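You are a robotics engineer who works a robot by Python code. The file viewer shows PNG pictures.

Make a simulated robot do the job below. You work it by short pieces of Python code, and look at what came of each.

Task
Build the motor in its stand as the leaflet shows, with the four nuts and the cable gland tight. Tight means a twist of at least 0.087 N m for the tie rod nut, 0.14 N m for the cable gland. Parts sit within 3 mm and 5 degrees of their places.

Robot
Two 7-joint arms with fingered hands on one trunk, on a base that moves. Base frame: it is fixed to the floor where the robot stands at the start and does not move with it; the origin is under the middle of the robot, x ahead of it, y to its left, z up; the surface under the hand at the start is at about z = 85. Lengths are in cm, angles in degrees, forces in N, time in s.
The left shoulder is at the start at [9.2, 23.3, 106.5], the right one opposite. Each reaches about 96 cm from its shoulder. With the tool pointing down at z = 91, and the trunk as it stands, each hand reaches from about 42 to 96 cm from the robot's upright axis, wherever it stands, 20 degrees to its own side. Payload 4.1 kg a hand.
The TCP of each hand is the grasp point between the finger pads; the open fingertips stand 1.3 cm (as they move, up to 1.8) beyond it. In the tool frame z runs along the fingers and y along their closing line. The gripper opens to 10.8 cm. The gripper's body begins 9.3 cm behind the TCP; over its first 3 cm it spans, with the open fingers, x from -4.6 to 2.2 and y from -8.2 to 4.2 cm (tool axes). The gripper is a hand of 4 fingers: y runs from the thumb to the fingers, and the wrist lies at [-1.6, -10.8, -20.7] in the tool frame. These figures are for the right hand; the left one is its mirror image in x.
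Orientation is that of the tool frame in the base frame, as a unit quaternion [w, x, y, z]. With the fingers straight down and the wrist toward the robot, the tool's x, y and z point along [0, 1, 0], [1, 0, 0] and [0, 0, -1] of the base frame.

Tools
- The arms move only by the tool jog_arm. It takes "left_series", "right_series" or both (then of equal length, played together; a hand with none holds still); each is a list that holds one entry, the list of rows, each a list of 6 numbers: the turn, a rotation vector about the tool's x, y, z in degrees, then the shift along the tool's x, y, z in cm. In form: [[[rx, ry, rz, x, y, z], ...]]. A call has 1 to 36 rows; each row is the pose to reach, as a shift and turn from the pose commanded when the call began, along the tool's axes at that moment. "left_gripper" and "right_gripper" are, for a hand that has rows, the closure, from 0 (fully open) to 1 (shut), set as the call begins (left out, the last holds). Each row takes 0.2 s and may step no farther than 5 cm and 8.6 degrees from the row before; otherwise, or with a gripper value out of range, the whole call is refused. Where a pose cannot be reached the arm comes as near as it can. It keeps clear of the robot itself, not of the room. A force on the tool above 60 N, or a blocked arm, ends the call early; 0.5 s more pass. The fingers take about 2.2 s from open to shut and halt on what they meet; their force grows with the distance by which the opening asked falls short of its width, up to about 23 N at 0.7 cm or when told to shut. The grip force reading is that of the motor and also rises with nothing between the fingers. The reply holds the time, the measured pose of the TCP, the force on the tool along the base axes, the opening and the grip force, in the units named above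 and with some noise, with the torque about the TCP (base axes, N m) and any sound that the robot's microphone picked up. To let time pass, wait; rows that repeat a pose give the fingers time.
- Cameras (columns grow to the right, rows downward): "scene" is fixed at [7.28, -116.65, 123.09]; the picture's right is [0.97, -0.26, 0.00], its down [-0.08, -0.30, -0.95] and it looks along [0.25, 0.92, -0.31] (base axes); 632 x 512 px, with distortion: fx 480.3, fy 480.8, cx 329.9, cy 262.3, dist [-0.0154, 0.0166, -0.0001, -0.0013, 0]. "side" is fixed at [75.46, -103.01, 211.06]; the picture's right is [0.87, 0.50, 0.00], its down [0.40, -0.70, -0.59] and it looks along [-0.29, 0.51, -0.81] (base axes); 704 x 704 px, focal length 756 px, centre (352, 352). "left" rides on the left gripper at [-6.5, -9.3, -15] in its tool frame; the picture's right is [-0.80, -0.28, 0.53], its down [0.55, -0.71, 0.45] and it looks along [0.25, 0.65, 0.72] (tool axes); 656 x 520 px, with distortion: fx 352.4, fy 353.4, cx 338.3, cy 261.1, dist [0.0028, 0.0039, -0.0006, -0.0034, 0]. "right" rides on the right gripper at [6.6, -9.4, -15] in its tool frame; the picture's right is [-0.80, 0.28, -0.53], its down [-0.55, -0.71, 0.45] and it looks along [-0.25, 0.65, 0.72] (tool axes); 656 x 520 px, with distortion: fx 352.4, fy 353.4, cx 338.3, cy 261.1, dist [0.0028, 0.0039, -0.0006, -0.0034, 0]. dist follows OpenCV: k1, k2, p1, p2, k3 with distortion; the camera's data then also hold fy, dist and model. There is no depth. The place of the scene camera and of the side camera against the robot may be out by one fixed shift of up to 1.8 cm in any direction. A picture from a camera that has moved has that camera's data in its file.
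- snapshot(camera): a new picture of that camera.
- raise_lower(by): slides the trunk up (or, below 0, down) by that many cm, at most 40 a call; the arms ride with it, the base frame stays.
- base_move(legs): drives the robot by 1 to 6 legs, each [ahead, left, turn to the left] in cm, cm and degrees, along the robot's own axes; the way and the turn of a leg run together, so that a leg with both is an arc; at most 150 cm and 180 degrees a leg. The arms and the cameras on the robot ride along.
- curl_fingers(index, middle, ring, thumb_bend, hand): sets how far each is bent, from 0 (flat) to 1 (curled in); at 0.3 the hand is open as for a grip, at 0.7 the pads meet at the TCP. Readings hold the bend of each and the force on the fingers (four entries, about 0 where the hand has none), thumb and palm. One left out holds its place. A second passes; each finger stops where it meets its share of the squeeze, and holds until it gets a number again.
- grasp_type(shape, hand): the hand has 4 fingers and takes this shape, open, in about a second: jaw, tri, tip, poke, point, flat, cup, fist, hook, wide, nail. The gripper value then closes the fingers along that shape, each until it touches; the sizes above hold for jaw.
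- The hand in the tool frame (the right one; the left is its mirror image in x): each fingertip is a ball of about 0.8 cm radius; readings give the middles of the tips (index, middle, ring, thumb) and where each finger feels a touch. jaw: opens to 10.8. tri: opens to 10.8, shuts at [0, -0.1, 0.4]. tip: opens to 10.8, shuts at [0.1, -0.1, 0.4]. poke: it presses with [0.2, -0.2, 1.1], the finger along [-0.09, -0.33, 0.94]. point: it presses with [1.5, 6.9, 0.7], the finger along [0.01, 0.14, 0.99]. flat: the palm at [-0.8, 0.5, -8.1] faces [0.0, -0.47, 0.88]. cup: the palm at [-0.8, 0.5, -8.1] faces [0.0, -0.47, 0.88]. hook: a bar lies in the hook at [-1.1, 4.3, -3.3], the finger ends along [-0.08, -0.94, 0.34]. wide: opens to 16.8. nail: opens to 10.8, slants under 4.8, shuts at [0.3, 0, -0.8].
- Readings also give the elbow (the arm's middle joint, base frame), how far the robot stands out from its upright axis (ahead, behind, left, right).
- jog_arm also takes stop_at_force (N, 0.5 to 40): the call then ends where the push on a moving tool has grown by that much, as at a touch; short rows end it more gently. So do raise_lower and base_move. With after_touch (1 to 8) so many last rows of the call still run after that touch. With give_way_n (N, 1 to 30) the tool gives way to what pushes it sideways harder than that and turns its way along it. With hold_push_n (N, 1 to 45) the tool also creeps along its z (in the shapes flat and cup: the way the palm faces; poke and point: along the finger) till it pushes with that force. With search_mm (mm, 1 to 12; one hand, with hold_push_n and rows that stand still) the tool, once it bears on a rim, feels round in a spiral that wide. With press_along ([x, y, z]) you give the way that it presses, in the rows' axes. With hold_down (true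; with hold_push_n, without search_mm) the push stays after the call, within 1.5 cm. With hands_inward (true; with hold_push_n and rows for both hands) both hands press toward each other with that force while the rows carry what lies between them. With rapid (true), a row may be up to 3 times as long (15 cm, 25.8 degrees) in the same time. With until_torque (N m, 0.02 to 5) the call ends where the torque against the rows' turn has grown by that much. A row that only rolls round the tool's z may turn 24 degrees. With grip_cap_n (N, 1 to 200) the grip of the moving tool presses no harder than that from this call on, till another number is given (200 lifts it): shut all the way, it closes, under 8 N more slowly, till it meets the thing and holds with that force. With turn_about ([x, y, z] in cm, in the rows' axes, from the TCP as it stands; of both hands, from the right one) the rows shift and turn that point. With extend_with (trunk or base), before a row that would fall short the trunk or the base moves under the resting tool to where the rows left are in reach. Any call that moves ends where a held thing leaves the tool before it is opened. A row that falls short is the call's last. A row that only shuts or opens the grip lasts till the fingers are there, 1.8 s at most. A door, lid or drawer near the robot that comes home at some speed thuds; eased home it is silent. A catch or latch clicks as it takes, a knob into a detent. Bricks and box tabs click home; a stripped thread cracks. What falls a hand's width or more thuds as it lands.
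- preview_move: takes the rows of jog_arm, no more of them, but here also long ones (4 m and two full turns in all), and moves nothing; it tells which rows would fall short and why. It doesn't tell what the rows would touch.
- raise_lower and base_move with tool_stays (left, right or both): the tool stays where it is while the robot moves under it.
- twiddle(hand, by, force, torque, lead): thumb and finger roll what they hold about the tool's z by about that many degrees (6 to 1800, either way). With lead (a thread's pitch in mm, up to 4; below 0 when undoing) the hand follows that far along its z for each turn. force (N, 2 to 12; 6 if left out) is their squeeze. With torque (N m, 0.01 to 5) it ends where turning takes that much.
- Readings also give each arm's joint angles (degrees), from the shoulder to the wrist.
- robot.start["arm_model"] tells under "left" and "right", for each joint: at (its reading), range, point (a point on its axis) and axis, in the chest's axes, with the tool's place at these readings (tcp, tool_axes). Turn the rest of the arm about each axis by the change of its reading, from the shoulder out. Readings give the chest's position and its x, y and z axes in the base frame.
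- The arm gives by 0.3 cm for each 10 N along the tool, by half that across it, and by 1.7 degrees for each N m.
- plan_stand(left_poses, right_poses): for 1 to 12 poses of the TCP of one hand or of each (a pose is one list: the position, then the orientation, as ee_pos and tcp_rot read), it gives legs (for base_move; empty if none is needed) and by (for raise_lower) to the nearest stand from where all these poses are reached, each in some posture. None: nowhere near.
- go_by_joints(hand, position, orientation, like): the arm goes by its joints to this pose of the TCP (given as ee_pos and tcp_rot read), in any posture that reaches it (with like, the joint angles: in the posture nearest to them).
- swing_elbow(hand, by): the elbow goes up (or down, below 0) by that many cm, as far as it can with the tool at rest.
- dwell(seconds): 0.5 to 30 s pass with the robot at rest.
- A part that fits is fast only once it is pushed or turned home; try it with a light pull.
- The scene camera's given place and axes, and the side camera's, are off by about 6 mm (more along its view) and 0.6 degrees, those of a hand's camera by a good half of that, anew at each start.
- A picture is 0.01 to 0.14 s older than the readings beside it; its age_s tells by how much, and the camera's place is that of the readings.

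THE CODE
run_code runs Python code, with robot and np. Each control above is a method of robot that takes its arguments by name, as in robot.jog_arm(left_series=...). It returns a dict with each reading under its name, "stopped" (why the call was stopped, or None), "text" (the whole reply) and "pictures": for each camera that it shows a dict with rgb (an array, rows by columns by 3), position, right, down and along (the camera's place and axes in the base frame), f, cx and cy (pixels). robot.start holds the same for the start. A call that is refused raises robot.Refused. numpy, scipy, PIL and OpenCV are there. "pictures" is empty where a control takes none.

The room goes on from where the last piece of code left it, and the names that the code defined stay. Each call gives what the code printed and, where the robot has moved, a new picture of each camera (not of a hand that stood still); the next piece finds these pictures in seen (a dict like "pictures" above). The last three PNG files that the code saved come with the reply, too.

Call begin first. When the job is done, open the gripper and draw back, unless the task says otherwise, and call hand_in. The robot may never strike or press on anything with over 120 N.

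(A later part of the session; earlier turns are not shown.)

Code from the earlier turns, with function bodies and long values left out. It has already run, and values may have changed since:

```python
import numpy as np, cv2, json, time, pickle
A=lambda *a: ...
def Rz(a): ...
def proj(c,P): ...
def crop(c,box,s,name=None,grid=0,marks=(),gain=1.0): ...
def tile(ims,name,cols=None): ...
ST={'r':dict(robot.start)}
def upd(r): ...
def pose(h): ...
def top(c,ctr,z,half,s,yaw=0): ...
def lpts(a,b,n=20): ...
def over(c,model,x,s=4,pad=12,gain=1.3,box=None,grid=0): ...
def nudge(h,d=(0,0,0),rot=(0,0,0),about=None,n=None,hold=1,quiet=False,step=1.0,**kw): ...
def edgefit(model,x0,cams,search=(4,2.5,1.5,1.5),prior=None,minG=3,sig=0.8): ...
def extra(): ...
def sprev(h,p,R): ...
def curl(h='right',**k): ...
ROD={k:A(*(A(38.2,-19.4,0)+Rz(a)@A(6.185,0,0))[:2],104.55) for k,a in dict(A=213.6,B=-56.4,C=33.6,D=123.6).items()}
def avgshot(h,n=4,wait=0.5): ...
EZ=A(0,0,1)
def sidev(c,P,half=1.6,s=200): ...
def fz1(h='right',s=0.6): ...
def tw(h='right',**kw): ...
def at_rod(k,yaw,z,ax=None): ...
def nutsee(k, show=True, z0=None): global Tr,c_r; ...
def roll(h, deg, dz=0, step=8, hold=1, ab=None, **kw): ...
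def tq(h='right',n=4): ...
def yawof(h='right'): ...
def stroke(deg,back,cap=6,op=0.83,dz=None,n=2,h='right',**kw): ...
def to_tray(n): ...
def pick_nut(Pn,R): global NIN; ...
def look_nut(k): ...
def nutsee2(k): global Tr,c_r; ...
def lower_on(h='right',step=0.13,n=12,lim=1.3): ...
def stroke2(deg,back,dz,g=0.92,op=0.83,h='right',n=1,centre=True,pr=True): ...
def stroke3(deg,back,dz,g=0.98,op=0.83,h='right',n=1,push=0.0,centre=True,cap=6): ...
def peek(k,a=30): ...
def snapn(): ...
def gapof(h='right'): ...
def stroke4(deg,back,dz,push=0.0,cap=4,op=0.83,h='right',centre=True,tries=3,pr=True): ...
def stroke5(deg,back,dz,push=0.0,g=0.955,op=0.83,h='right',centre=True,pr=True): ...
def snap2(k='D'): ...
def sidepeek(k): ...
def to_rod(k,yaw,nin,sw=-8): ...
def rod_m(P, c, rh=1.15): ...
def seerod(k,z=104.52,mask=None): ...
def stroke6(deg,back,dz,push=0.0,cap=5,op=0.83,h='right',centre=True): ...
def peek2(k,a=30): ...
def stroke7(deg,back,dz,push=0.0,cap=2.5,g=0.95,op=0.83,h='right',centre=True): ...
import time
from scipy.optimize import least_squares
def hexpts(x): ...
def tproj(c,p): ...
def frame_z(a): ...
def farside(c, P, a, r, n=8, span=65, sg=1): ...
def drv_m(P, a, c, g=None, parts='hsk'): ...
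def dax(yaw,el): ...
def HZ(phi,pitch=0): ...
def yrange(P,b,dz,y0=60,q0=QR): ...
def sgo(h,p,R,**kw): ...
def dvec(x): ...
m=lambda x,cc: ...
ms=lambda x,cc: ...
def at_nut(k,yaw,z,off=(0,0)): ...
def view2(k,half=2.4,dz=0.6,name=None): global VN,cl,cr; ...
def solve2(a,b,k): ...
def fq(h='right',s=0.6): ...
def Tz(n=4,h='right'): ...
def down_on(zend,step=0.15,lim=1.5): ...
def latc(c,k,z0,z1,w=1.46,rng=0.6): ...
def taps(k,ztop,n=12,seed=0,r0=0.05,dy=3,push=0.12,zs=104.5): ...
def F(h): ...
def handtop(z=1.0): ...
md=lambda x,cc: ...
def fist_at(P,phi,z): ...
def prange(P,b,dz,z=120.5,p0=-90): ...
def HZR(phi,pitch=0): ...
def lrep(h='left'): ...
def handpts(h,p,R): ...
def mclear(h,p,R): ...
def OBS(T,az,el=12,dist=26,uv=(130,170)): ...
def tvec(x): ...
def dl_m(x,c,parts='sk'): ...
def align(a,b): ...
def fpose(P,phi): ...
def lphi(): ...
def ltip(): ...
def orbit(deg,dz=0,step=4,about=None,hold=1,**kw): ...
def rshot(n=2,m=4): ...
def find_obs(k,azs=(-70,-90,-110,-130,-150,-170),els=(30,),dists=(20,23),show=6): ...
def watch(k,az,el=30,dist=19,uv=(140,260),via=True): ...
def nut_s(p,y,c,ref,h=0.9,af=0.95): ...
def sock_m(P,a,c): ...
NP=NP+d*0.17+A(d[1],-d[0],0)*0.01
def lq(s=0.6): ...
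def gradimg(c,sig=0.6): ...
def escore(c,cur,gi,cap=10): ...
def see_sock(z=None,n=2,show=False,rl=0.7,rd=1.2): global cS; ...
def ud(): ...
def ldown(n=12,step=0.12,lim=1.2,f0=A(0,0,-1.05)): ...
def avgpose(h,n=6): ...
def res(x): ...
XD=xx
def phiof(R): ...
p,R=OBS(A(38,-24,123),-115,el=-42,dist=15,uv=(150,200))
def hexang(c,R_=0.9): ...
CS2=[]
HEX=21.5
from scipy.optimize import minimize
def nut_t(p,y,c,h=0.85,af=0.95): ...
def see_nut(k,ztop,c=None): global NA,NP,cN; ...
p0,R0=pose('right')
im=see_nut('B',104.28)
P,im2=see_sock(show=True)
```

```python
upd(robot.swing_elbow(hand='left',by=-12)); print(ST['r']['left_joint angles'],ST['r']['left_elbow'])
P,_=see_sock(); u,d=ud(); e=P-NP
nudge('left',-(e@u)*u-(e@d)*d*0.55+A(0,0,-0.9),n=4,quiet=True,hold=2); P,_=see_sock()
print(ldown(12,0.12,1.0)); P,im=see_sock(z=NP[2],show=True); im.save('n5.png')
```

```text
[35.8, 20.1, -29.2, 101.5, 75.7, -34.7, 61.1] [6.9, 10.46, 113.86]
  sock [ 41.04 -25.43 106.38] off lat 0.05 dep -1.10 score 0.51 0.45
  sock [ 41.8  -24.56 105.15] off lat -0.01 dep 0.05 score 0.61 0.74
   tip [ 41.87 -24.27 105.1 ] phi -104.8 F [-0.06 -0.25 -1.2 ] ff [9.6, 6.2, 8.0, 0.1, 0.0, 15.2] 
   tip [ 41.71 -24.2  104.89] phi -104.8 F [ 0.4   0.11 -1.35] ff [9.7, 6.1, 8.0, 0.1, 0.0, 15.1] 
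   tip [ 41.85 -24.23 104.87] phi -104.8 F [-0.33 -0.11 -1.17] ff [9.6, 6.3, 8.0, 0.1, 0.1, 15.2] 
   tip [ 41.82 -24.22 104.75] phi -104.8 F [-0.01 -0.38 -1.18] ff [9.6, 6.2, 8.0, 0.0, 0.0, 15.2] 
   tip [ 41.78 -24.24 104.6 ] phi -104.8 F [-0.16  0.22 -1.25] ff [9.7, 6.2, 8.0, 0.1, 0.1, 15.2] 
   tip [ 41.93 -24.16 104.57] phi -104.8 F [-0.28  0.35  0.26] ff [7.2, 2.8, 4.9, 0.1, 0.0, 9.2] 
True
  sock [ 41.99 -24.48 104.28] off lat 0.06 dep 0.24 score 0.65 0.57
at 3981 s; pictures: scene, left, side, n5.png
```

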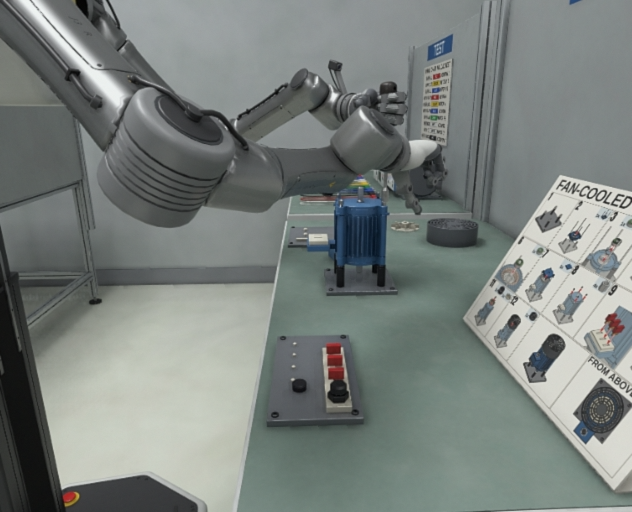

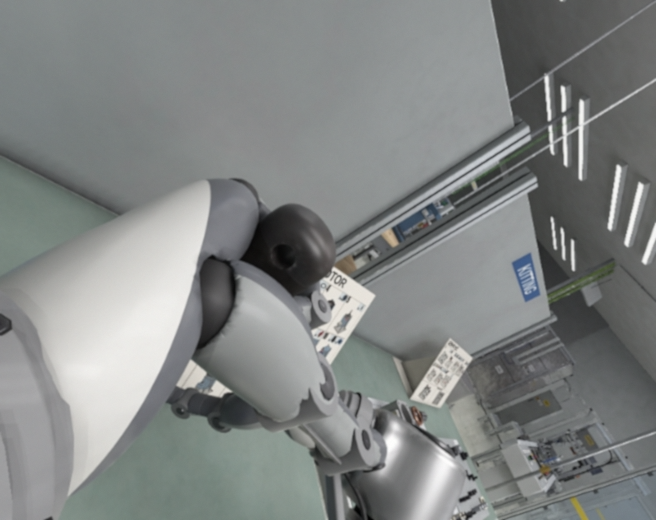

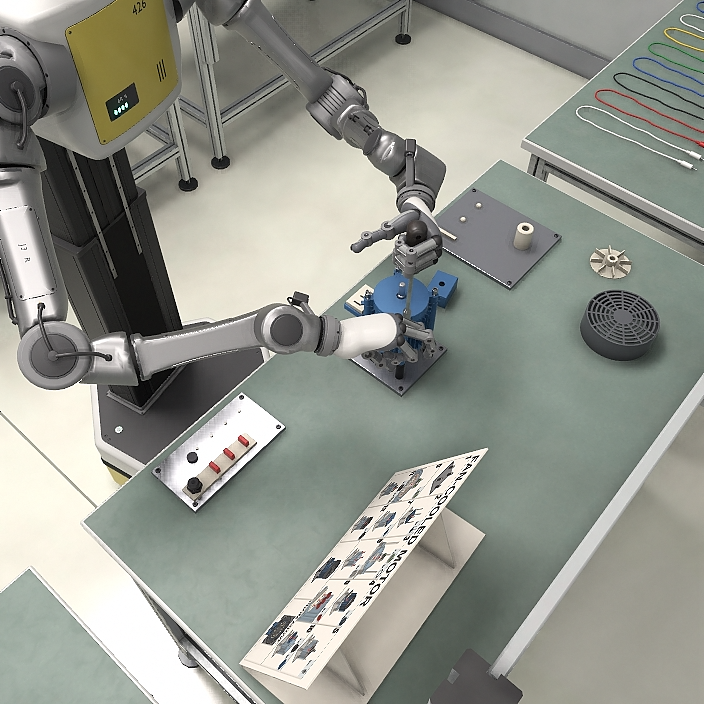

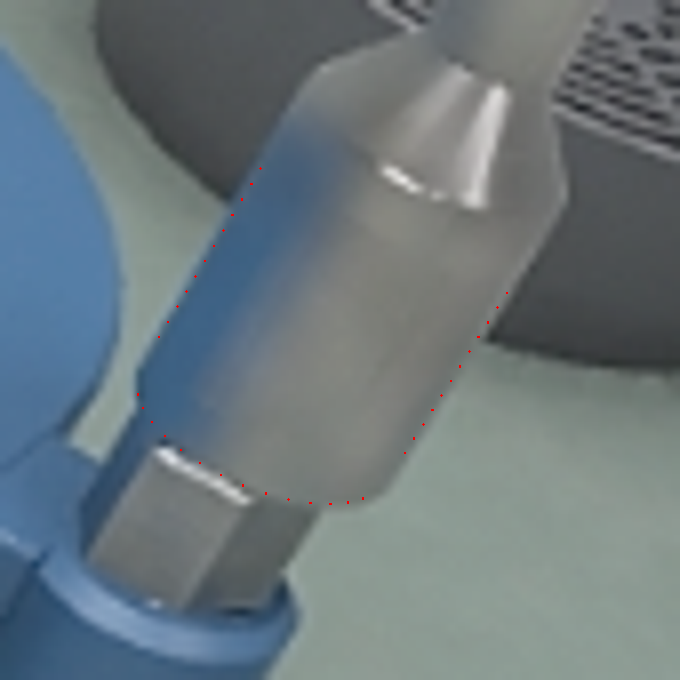

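```python
def lTz(n=4,P=None):
    Ts=[];Fs=[]
    for i in range(n):
        r=upd(robot.dwell(seconds=0.5)); Ts.append(r['left_torque']); Fs.append(r['left_mean force'])
    T=np.mean(Ts,0); f=np.mean(Fs,0); p=pose('left')[0]; P=ltip() if P is None else P
    Ta=T-np.cross((P-p)/100,f-F0L)-np.cross((ltip()+A(0,0,15)-p)/100,F0L)*1.0
    print('   phi %.1f z %.2f  Tz %.3f'%(lphi(),ltip()[2],Ta[2]),'Txy',Ta[:2].round(2),'F',f.round(1),'ff',r['left_finger forces'],extra()); return Ta[2],f
F0L=A(0,0,-1.0)
t,f=lTz(4)
for a_ in (3,3,-9,-3,6):
    orbit(a_,step=1.5); t,f=lTz(3)
    if f[2]<-0.6 or abs(t)>0.12: break
P,im=see_sock(z=NP[2],show=True); im.save('n6.png')
```

```text
phi -104.8 z 104.52  Tz -0.018 Txy [-0.01 -0.  ] F [-0.  -0.   0.1] ff [0.8, 0.4, 1.1, 0.0, 0.1, 1.3] 
   phi -107.8 z 104.51  Tz 0.004 Txy [-0.04  0.03] F [ 0.1  0.  -0. ] ff [0.5, 0.1, 0.2, 0.0, 0.0, 0.8] 
   phi -110.9 z 104.46  Tz 0.010 Txy [-0.01  0.03] F [ 0.1  0.1 -0.1] ff [0.9, 0.1, 0.0, 0.0, 0.0, 1.0] 
   phi -101.9 z 104.53  Tz -0.002 Txy [-0.   -0.04] F [-0.3 -0.1  0.1] ff [0.4, 0.6, 0.7, 0.1, 0.0, 1.6] 
   phi -98.7 z 104.41  Tz 0.008 Txy [0.02 0.  ] F [ 0.1 -0.1 -0. ] ff [0.0, 1.3, 0.3, 0.0, 0.0, 1.6] 
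   phi -104.9 z 104.47  Tz 0.007 Txy [0.01 0.06] F [ 0.3 -0.2 -0.2] ff [0.2, 0.2, 0.4, 0.1, 0.1, 0.7] 
  sock [ 41.62 -24.31 104.28] off lat -0.32 dep 0.10 score 0.63 0.55
at 3998 s; pictures: scene, side, n6.png
```

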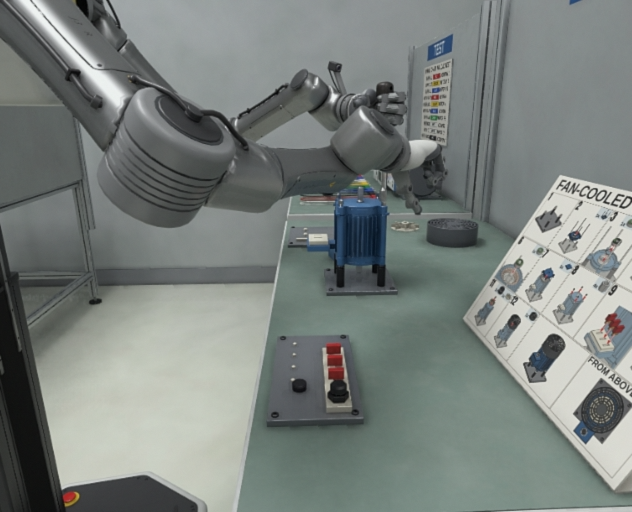

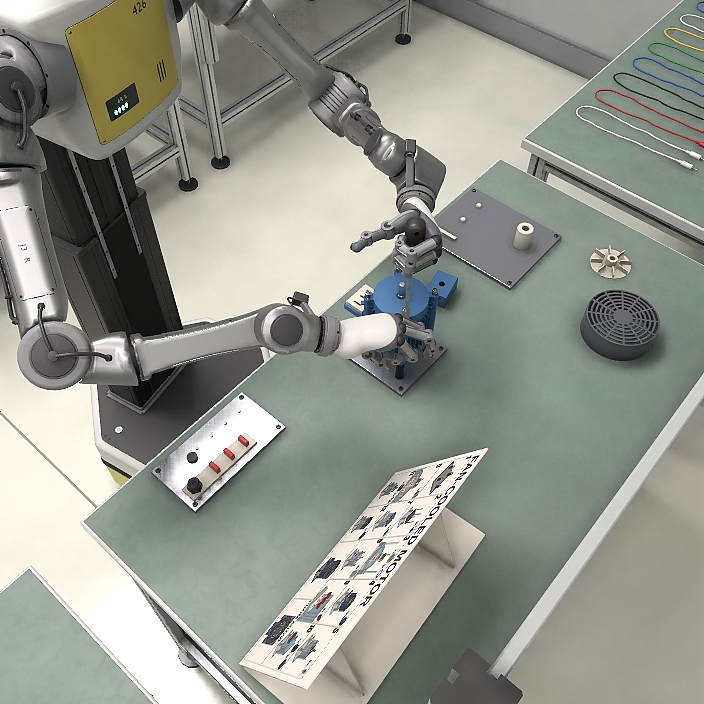

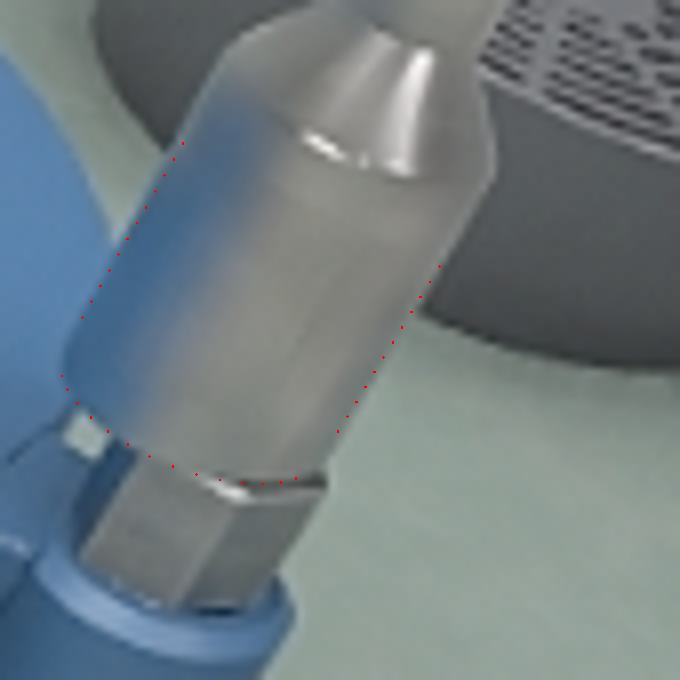

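```python
c0=avgshot('left',2); r=lrep()
curl('left',index=0.985,middle=0.985,ring=0.985); r=lrep(); P,_=see_sock(z=NP[2])
nudge('left',(0,0,0.6),step=0.2,quiet=True); r=lrep(); P,im=see_sock(show=True)
c1=avgshot('left',2); tile([crop(c0,(225,185,365,325),5,gain=2),crop(c1,(225,185,365,325),5,gain=2),im],'n7.png')
```

```text
bend [0.96, 0.97, 0.96, 0.15] ff [0.0, 0.2, 0.1, 0.0, 0.1, 0.3] F [-0.23, -0.03, -0.17] T [0.03, 0.02, 0.02] 
    tips [[-0.54, -1.22, -5.45], [1.15, -1.33, -5.59], [2.76, -1.54, -5.93], [0.65, -5.65, 0.29]] 
    touch None 
 bend [0.98, 0.98, 0.98, 0.16] ff [2.4, 1.0, 4.0, 0.1, 0.1, 6.4] F [0.61, -1.69, -0.19] T [-0.13, 0.15, 0.02] 
    tips [[-0.47, -0.87, -5.87], [1.14, -1.04, -5.86], [2.73, -1.28, -6.43], [0.67, -5.96, 0.03]] 
    touch [[-0.5, -0.84, -6.21], [0.98, -0.88, -6.22], [2.54, -1.08, -6.46], None] 
  sock [ 41.65 -24.26 104.28] off lat -0.34 dep 0.15 score 0.63 0.54
 bend [0.98, 0.98, 0.98, 0.18] ff [3.7, 1.0, 2.3, 0.0, 0.2, 5.9] F [-0.03, -0.08, -1.35] T [-0.1, 0.0, 0.01] 
    tips [[-0.52, -0.93, -5.93], [0.95, -1.01, -5.96], [2.74, -1.17, -6.4], [0.7, -6.13, 0.1]] 
    touch [[-0.55, -0.79, -6.17], [0.9, -0.87, -6.27], [2.59, -1.02, -6.63], None] 
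  sock [ 42.48 -24.06 105.02] off lat 0.12 dep 0.89 score 0.61 0.69
at 4006 s; pictures: scene, left, side
```

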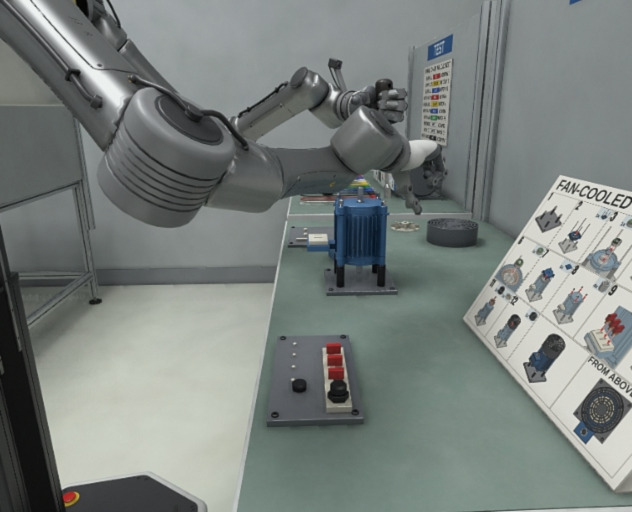

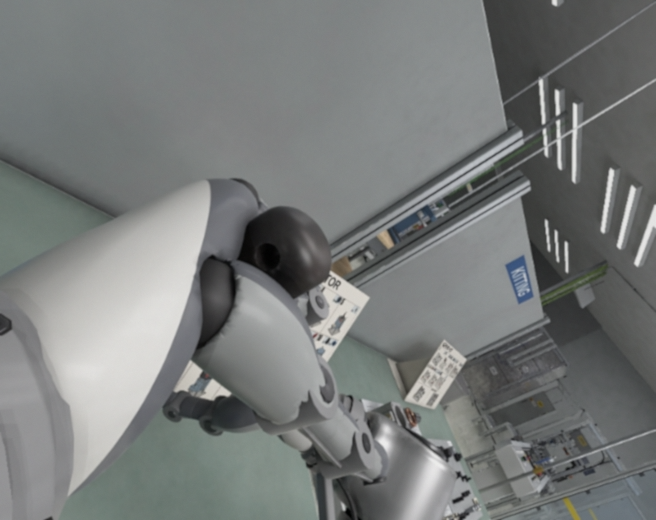

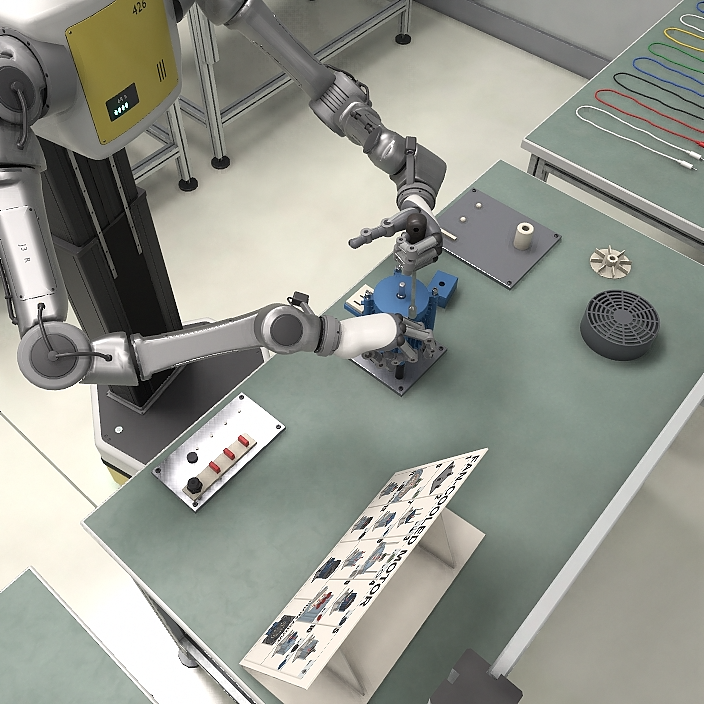

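```python
def remeasure(phi=-105,dphi=35,move=True):
    global XD,HEX,CS2
    if move:
        t=ltip(); sgo('left',*fpose((t[0],t[1],max(t[2],112)),lphi()),step=1.5,quiet=True); sgo('left',*fpose((38,-24,123),phi),step=2,astep=4,quiet=True)
        p,R=OBS(A(38,-22,119),-115,el=-25,dist=20,uv=(170,260)); p0,R0=pose('right')
        sgo('right',A(p0[0],min(p0[1],-33),max(p0[2],114)),R0,step=2,quiet=True); sgo('right',p+A(0,-4,0),R,step=2,astep=5,quiet=True); sgo('right',p,R,step=2,quiet=True)
    CS2=[]; ob=[]
    for i in range(3):
        if i: orbit(-dphi if i==1 else 2*dphi)
        c=rshot(3); c['lp'],c['lR']=avgpose('left',4); CS2.append({**CS2[0],'rgb':c['rgb'],'lp':c['lp'],'lR':c['lR']} if i else c); CS2[-1].pop('_I',None)
    orbit(-dphi)
    # coarse: the dark mouth
    for c in CS2:
        P=c['lp']+c['lR']@XD[:3]; s=30; im=cv2.GaussianBlur(np.asarray(top(c,P,P[2],2.6,s)).astype(float).mean(2),(0,0),9); i,j=np.unravel_index(im.argmin(),im.shape)
        ob.append(proj(c,P+A(2.6-(i+.5)/s,2.6-(j+.5)/s,0)))
    o=least_squares(lambda x:np.concatenate([proj(c,c['lp']+c['lR']@x)-u for c,u in zip(CS2,ob)]+[(x-XD[:3])*0.5]),XD[:3]); t=o.x; hd=A(0,0.3,-7.1)-t
    x0=np.r_[t,np.degrees(np.arctan(hd[1]/t[0])),np.degrees(np.arctan(hd[2]/t[0]))]
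    xx,inf=edgefit(dl_m,x0,CS2,search=(5,3,2,1.5),prior=[1,1,1,5,5]); XD=xx; print('XD',x0.round(2),xx.round(2),inf,'at fist',(xx[:3]+tvec(xx[3:])*xx[0]).round(2))
    hs=[hexang(c) for c in CS2]; print(hs); z=np.mean([np.exp(1j*np.radians(h[0]*6)) for h in hs]); HEX=np.degrees(np.angle(z))/6%60; print('HEX %.1f'%HEX)
    tile([over(c,dl_m,XD,3,pad=15) for c in CS2],'m8.png')
nudge('left',(0,0,3),step=1,quiet=True)
curl('left',index=1.0,middle=1.0,ring=1.0); r=lrep(); r=lrep()
remeasure(); r=lrep(); LH=avgshot('left',2)
```

```text
bend [0.99, 1.0, 1.0, 0.19] ff [7.9, 7.6, 10.6, 0.1, 0.1, 25.9] F [-0.01, -0.17, -0.9] T [-0.07, -0.02, 0.02] 
    tips [[-0.62, -0.71, -6.09], [1.13, -0.89, -6.06], [2.53, -1.15, -6.81], [0.81, -6.09, 0.15]] 
    touch [[-0.62, -0.68, -6.2], [1.14, -0.76, -6.3], [2.59, -1.16, -6.74], None] 
 bend [0.99, 1.0, 1.0, 0.19] ff [7.8, 7.6, 10.7, 0.0, 0.1, 26.1] F [-0.22, -0.48, -1.63] T [-0.06, 0.02, 0.0] 
    tips [[-0.62, -0.71, -6.09], [1.13, -0.89, -6.06], [2.53, -1.15, -6.81], [0.81, -6.09, 0.15]] 
    touch [[-0.58, -0.71, -6.21], [1.08, -0.8, -6.26], [2.58, -1.12, -6.84], None] 
XD [18.89  1.89 -8.16 -4.8   3.21] [18.77  1.85 -8.24 -5.18  3.82] used 91/135 med 0.60px in 0.51 at fist [ 0.12  0.16 -7.  ]
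[(np.float64(7.2), array([-0.02,  0.03, 22.21,  0.58]), np.float64(0.61)), (np.float64(7.8), array([ 0.2 ,  0.16, 57.76,  0.59]), np.float64(0.58)), (np.float64(7.3), array([  0.11,   0.12, -12.73,   0.59]), np.float64(0.57))]
HEX 7.4
 bend [0.99, 1.0, 1.0, 0.19] ff [8.5, 8.3, 12.0, 0.1, 0.5, 28.2] F [-0.27, -0.45, -1.11] T [-0.1, 0.03, 0.02] 
    tips [[-0.7, -0.7, -6.03], [1.13, -0.89, -6.06], [2.53, -1.15, -6.81], [0.68, -6.17, 0.09]] 
    touch [[-0.58, -0.69, -6.18], [0.99, -0.82, -6.27], [2.6, -1.13, -6.87], [-1.12, -2.02, -8.22]]
at 4034 s; pictures: scene, right, left, side, m8.png
```

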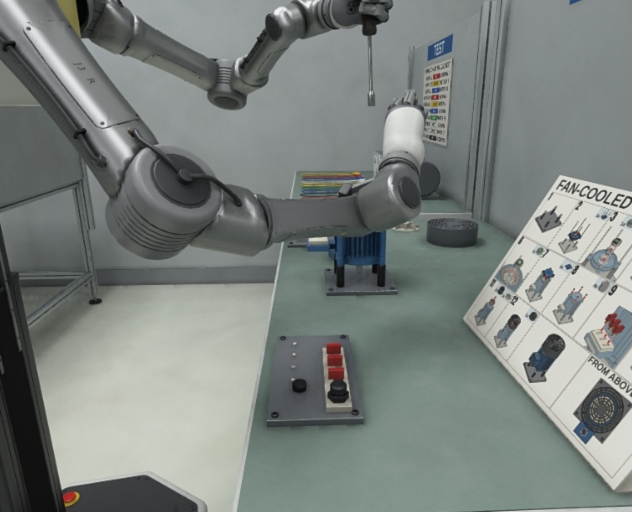

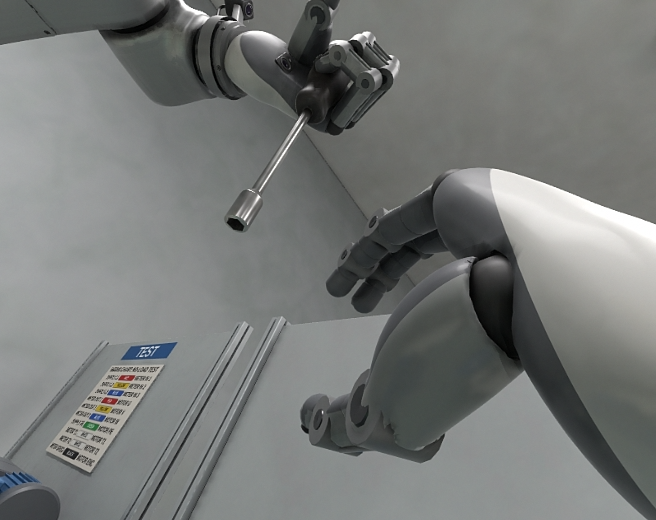

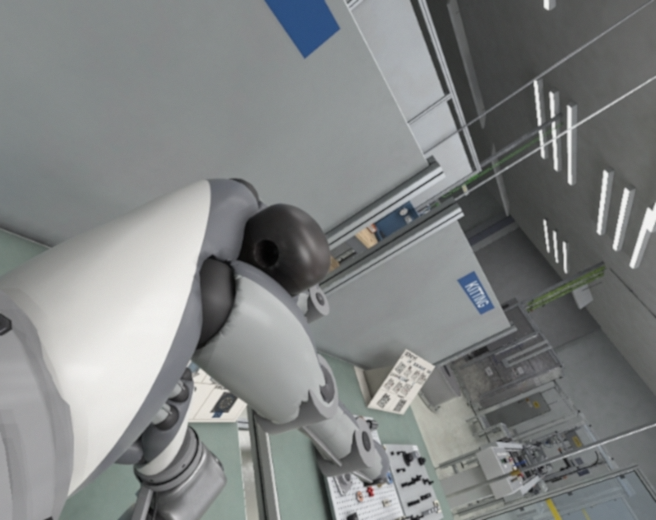

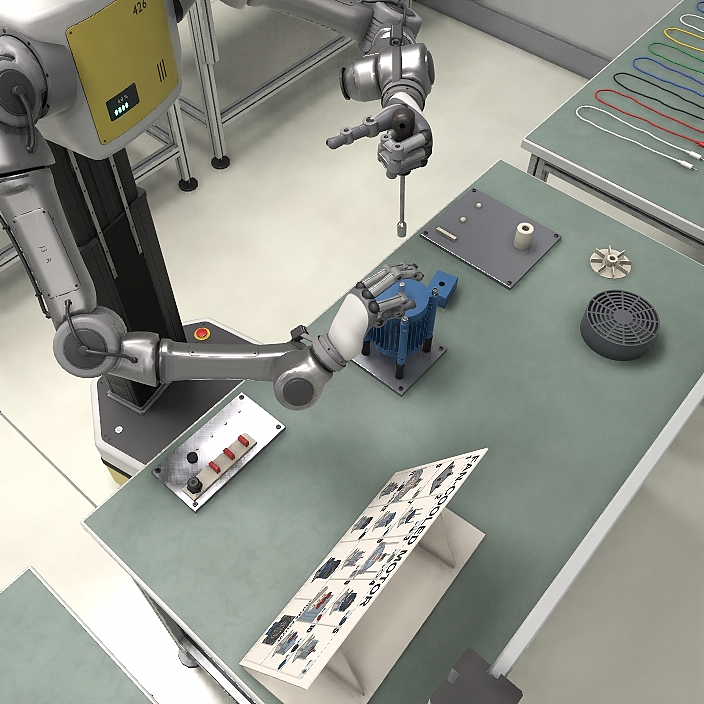

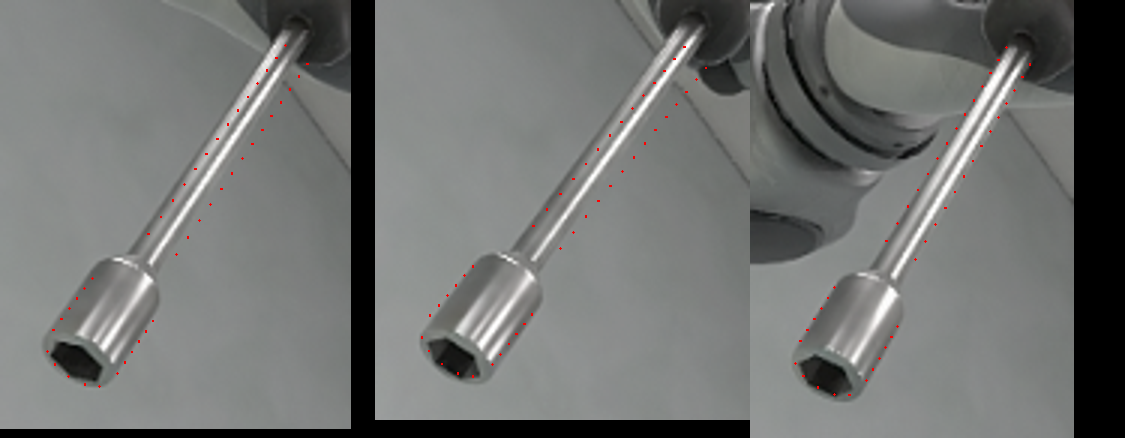

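```python
picks=[((76,360),(298,25)),((77,358),(321,22)),((75,375),(273,44))]; obs=[]
for c,(m1,m2) in zip(CS2,picks):
    u=proj(c,np.vstack([a for a,b in dl_m(XD,c)])); o=np.round(u.min(0)-15); obs.append((o+A(m1)/3-0.5,o+A(m2)/3-0.5))
def res(x):
    return np.concatenate([np.r_[proj(c,c['lp']+c['lR']@x[:3])-o[0],proj(c,c['lp']+c['lR']@(x[:3]+tvec(x[3:])*12.55))-o[1]] for c,o in zip(CS2,obs)])
o_=least_squares(res,XD); xx=o_.x; print(xx.round(2),o_.fun.round(1),(xx[:3]+tvec(xx[3:])*xx[0]).round(2)); XD=xx
hs=[hexang(c) for c in CS2]; print(hs); HEX=np.mean([h[0] for h in hs])
p0,R0=pose('right'); sgo('right',p0+A(1,-6,0),R0,step=2,quiet=True)
watch('B',-135)
def phi_for(na,lo=-122): return (na-HEX-lo)%60+lo
ph=phi_for(36.4); print(ph)
sgo('left',*fpose((ROD['B'][0],ROD['B'][1],112),ph),step=2,astep=4,quiet=True); sgo('left',*fpose((ROD['B'][0],ROD['B'][1],105.6),ph),step=1); print(ST['r']['left_joint angles'],ST['r']['left_finger forces'])
im=see_nut('B',104.28); P,im2=see_sock(show=True); tile([im,im2,sidev(cN,A(*NP[:2],109),6,55)],'n1.png')
```

```text
[18.88  1.84 -8.18 -6.24  1.19] [ 0.3  1.6 -0.5  1.4  0.3 -1.2  0.3 -0.4 -0.3 -0.5 -0.2 -0.9] [ 0.12 -0.21 -7.79]
[(np.float64(7.8), array([-0.07, -0.06, 22.8 ,  0.56]), np.float64(0.61)), (np.float64(7.8), array([ 0.12,  0.07, -2.17,  0.57]), np.float64(0.58)), (np.float64(7.3), array([  0.08,   0.02, -12.7 ,   0.57]), np.float64(0.58))]
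obs [ 46.5 -33.2 106.6] (6.2, 103.9, 118.0)
  q [33.4, 40.1, -51.5, 95.8, 5.8, -22.9, 48.4] {'rotor': 66.3, 'rods': 18.6, 'leaf': 25.7, 'lid': 42.4, 'bench': 24.0}
-91.23333333333335
[l] t=4043 p=[ 41.6  -32.38 124.77] yaw=-1.3 tilt=91.0 F=[-0.4  1.  -1.7] T=[-0.07  0.02  0.  ] w=6.86 g=29.0 ff=[8.6, 8.2, 12.0, 0.0, 0.6, 28.4]  
[36.8, 22.1, -43.0, 101.5, 29.9, -21.7, 108.4] [8.6, 8.2, 12.0, 0.0, 0.6, 28.4]
nut [ 41.72 -24.46 104.28] flats 35.3 score 0.61
  sock [ 41.41 -24.75 105.65] off lat -0.02 dep -0.43 score 0.61 0.70
at 4044 s; pictures: scene, right, left, side
```

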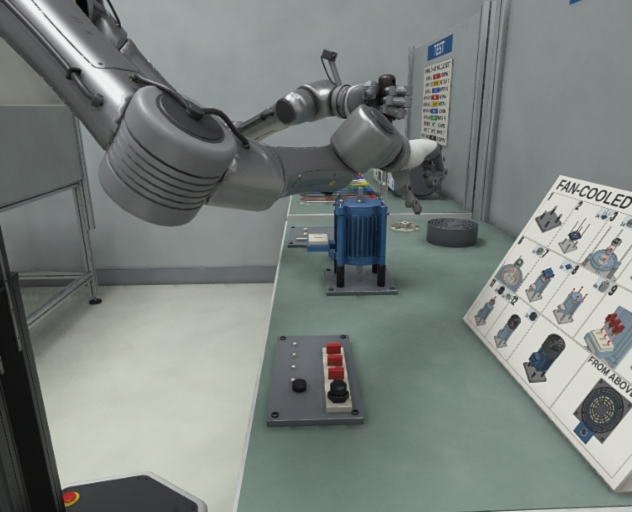

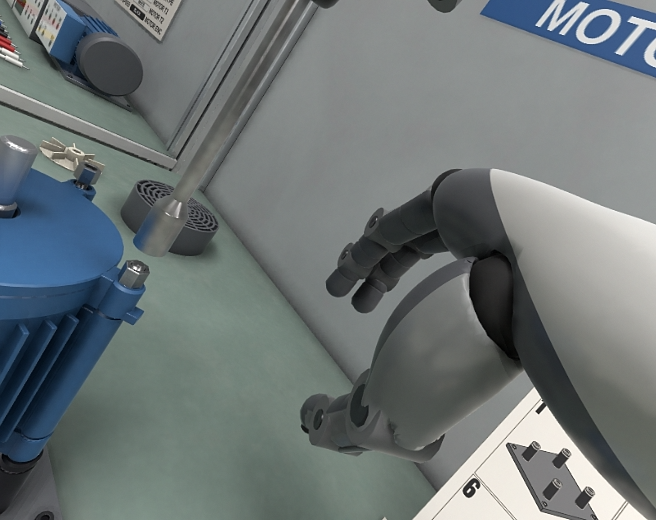

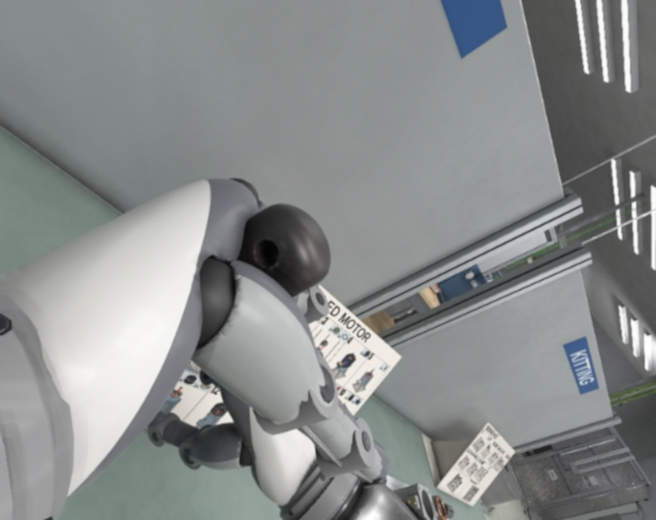

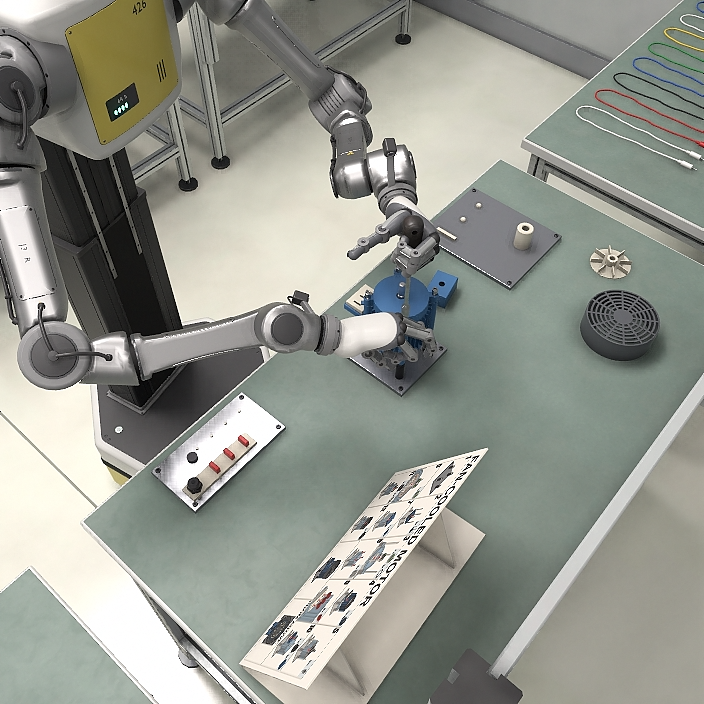

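```python
ZO=0.25; DB=0.0
def engage(tries=4,depth=0.75,first=True):
    u,d=ud(); zc=NP[2]+ZO
    if first:
        nudge('left',(0,0,zc+0.4-ltip()[2]),step=0.3,quiet=True,hold=2); z=avgpose('left',3); zt=(z[0]+z[1]@XD[:3])[2]
        P,_=see_sock(z=zt-ZO); e=P-NP; nudge('left',-(e@u)*u-np.clip(e@d-DB,-.4,.4)*d,n=2,quiet=True,hold=2)
    for t in range(tries):
        dz=0; hit=False
        while dz<0.4+depth:
            nudge('left',(0,0,-0.13),n=2,quiet=True); dz+=0.13; f=lq(0.5)
            if f[2]>-0.1 or np.hypot(*f[:2])>1.3: hit=True; break
        if not hit or dz>0.85: print('ON',dz); return True
        P,im=see_sock(z=NP[2],show=True,n=1); im.save('t%d.png'%t); e=P-NP
        nudge('left',(0,0,0.42),n=2,quiet=True); nudge('left',-(e@u)*u-(e@d-DB)*d,n=2,quiet=True,hold=1)
        P,_=see_sock(z=NP[2]+0.35,n=1); e=P-NP
        if abs(e@u)>0.03: nudge('left',-(e@u)*u,n=1,quiet=True,hold=1)
    return False
print(engage(3)); time.sleep(0.3)
```

```text
sock [ 41.57 -24.6  104.8 ] off lat -0.01 dep -0.21 score 0.64 0.72
   tip [ 41.68 -24.38 104.83] phi -91.3 F [-0.04  0.13 -1.1 ] ff [8.6, 8.2, 12.0, 0.0, 0.6, 28.5] 
   tip [ 41.76 -24.39 104.65] phi -91.3 F [-0.03  0.36 -1.36] ff [8.6, 8.2, 12.0, 0.0, 0.6, 28.5] 
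   tip [ 41.65 -24.47 104.63] phi -91.3 F [-0.1   0.06 -1.11] ff [8.7, 8.2, 11.9, 0.0, 0.6, 28.6] 
   tip [ 41.73 -24.5  104.43] phi -91.3 F [-0.45 -0.07 -0.87] ff [8.6, 8.1, 11.9, 0.0, 0.6, 28.4] 
   tip [ 41.79 -24.48 104.24] phi -91.3 F [-0.28 -0.37 -0.93] ff [8.6, 8.3, 11.9, 0.0, 0.5, 28.2] 
   tip [ 41.75 -24.5  104.22] phi -91.3 F [-0.03  0.33 -1.03] ff [8.8, 8.4, 11.7, 0.0, 0.7, 28.5] 
   tip [ 41.66 -24.43 104.06] phi -91.3 F [-0.13  0.03 -1.4 ] ff [8.7, 8.4, 11.7, 0.0, 0.6, 28.4] 
   tip [ 41.63 -24.39 104.02] phi -91.3 F [-0.26 -0.17 -1.16] ff [8.7, 8.3, 11.8, 0.0, 0.4, 28.3] 
   tip [ 41.65 -24.57 103.77] phi -91.3 F [ 0.16 -0.05 -0.92] ff [8.7, 8.3, 11.6, 0.0, 0.5, 28.5] 
ON 1.17
True
at 4060 s; pictures: scene, left, side
```

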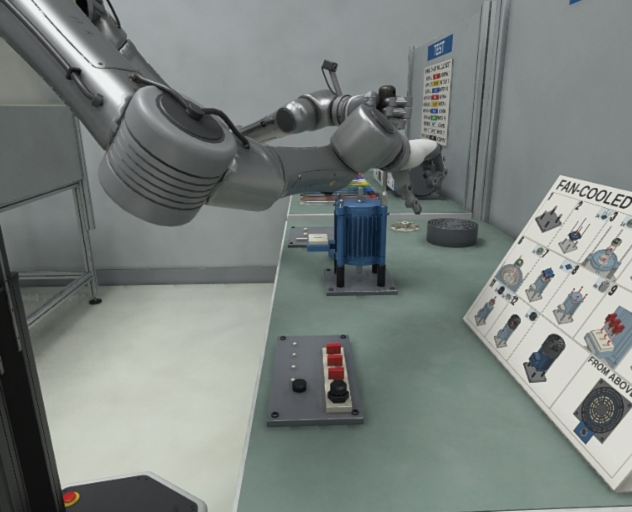

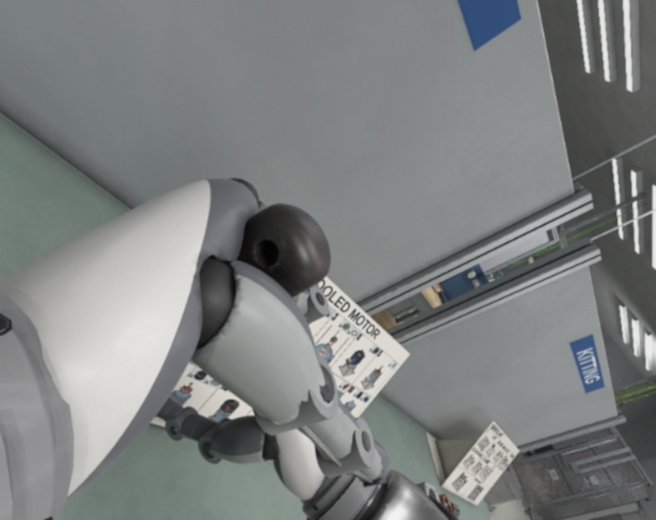

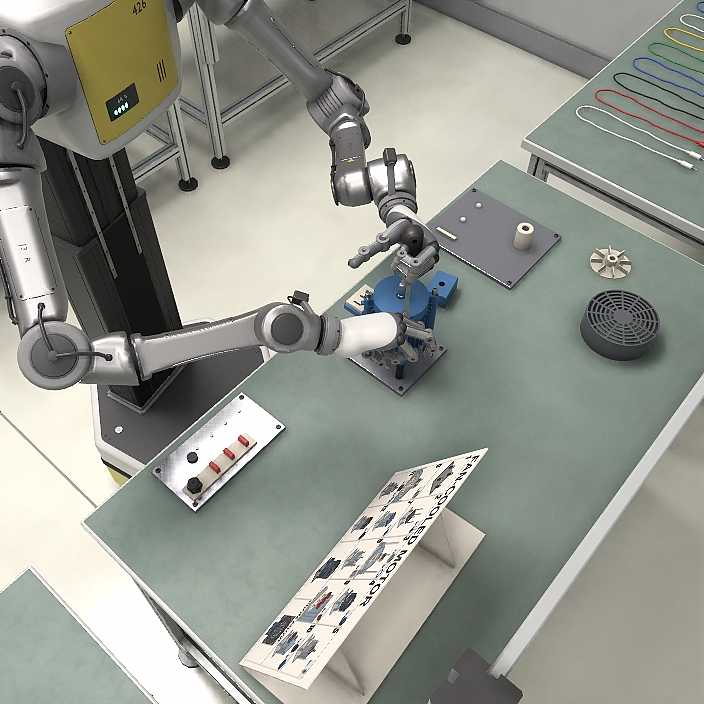

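```python
def nview(name,half=1.8,dz=0.2):
    c=rshot(2); c={**cN,'rgb':c['rgb']}; sidev(c,NP+A(0,0,dz),half,int(330/half)).save(name); time.sleep(0.3)
t0,f=lTz(8)
for i in range(9):
    orbit(5,step=2.5); t,f=lTz(4)
    if t>0.09 or np.linalg.norm(f-F0L)>3: break
nview('p1.png')
```

```text
phi -91.3 z 103.77  Tz -0.007 Txy [0.02 0.  ] F [ 0.  -0.1 -1.2] ff [8.8, 8.3, 11.8, 0.1, 0.6, 28.4] 
   phi -95.9 z 103.79  Tz 0.019 Txy [0.02 0.01] F [ 0.   0.  -0.8] ff [8.8, 8.3, 11.7, 0.0, 0.6, 28.2] 
   phi -100.7 z 103.90  Tz 0.055 Txy [0.06 0.02] F [ 0.5  0.1 -1.3] ff [11.8, 9.9, 10.9, 0.1, 0.8, 32.3] 
   phi -105.8 z 103.66  Tz 0.099 Txy [ 0.06 -0.07] F [-0.3  0.3 -0.7] ff [14.1, 12.0, 12.0, 0.0, 1.0, 36.2]
at 4074 s; pictures: scene, left, side, p1.png
```

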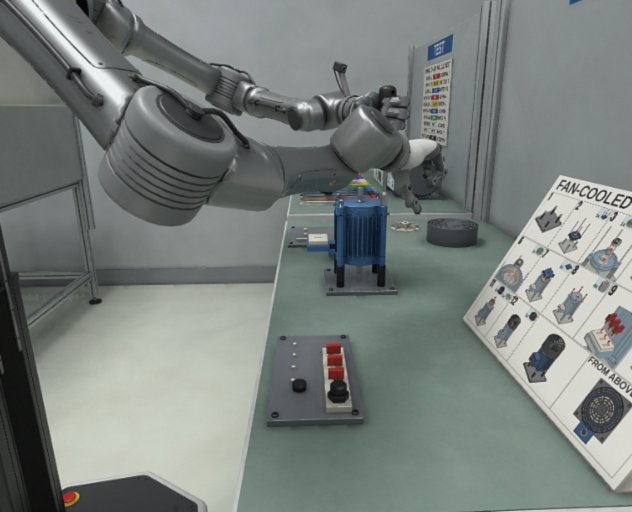

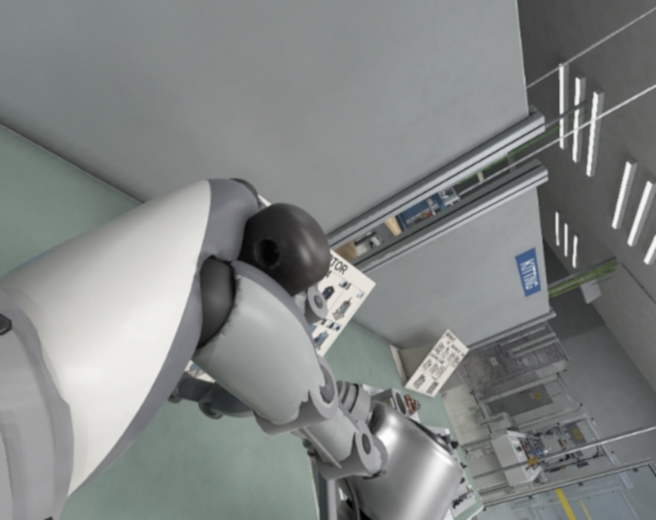

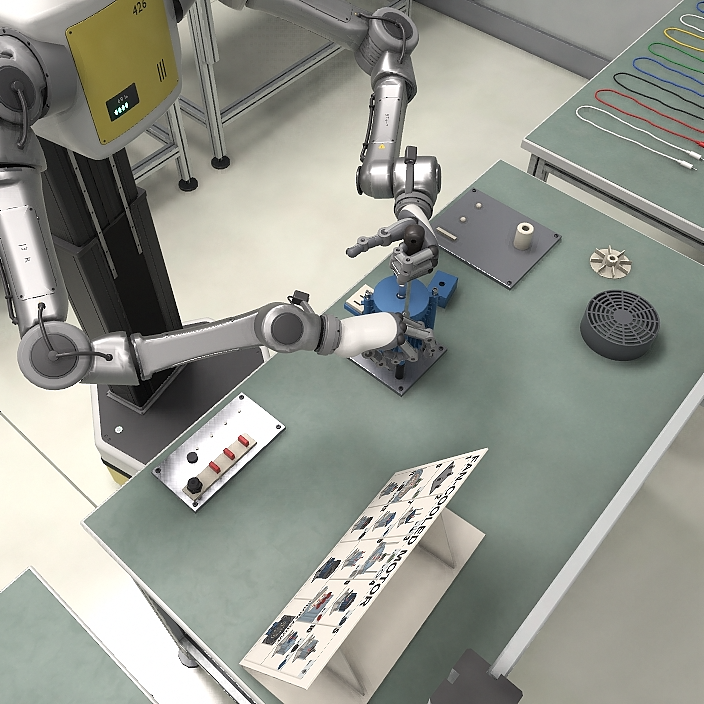

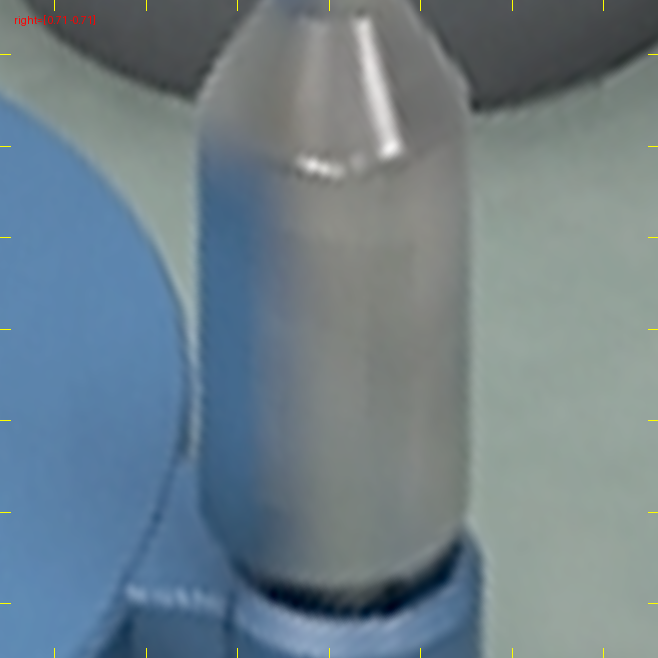

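```python
def tighten(target=0.14,step=3,nmax=8):
    for i in range(nmax):
        orbit(step,step=1.5); t,f=lTz(6)
        if t>target-0.015:
            t2,f=lTz(8); t=(t*6+t2*8)/14
            if t>target-0.008: return t
        if np.linalg.norm(f-F0L)>3.5 or extra(): return t
    return t
print(tighten())
```

```text
phi -109.1 z 103.74  Tz 0.104 Txy [ 0.01 -0.05] F [-0.4  0.3 -0.5] ff [14.3, 12.1, 11.9, 0.0, 1.1, 36.1] 
   phi -111.8 z 103.73  Tz 0.102 Txy [ 0.01 -0.04] F [ 0.1  0.6 -3.2] ff [14.7, 11.8, 11.6, 0.0, 1.1, 36.7] 
   phi -115.0 z 103.78  Tz 0.112 Txy [ 0.03 -0.07] F [ 0.1  0.6 -3.8] ff [14.8, 11.9, 11.8, 0.0, 1.0, 36.8] 
   phi -117.9 z 103.82  Tz 0.103 Txy [ 0.04 -0.02] F [ 0.6  0.5 -3.7] ff [15.1, 12.1, 11.4, 0.0, 1.1, 37.1] 
   phi -121.1 z 103.65  Tz 0.138 Txy [ 0.08 -0.03] F [ 0.4 -0.  -1.8] ff [14.9, 12.2, 11.5, 0.1, 1.4, 36.9] 
   phi -121.2 z 103.66  Tz 0.108 Txy [ 0.06 -0.03] F [ 0.2  0.1 -1.8] ff [15.1, 12.1, 11.6, 0.1, 1.4, 37.1] 
   phi -124.0 z 103.70  Tz 0.120 Txy [ 0.07 -0.05] F [ 0.4  0.3 -1.8] ff [15.1, 12.1, 11.3, 0.0, 1.3, 37.1] 
   phi -126.9 z 103.80  Tz 0.158 Txy [ 0.06 -0.04] F [ 0.6  0.3 -3.8] ff [15.2, 12.1, 11.3, 0.1, 1.3, 37.6] 
   phi -126.9 z 103.80  Tz 0.139 Txy [ 0.06 -0.02] F [ 0.7  0.3 -3.7] ff [15.2, 12.1, 11.3, 0.0, 1.3, 37.6] 
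0.1469577973579139
at 4108 s; pictures: scene, left, side
```

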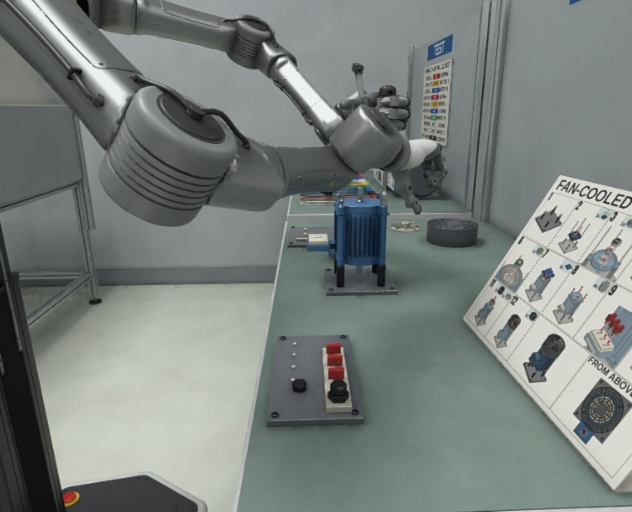

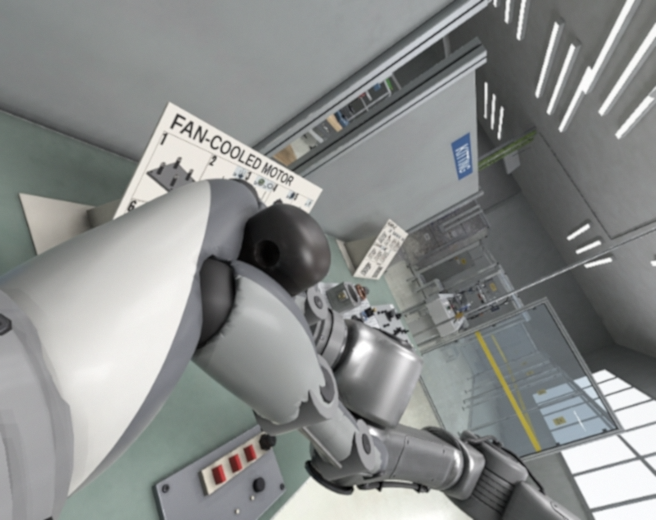

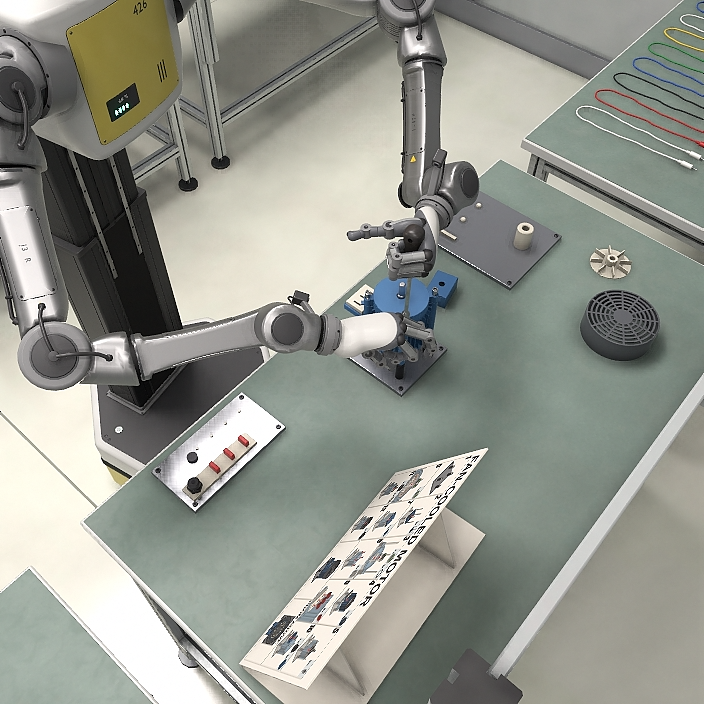

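```python
for i in range(2):
    orbit(6,dz=-0.03,step=1.5); t,f=lTz(10)
    if t>0.17 or extra(): break
```

```text
phi -133.0 z 103.73  Tz 0.094 Txy [ 0.05 -0.03] F [ 0.2  0.  -0.9] ff [13.2, 9.8, 9.4, 0.1, 1.9, 31.5] 
   phi -139.0 z 103.65  Tz 0.135 Txy [-0.02 -0.04] F [-0.1  0.3  0.1] ff [13.2, 9.9, 9.6, 0.1, 1.8, 31.5]
at 4121 s; pictures: scene, left, side
```

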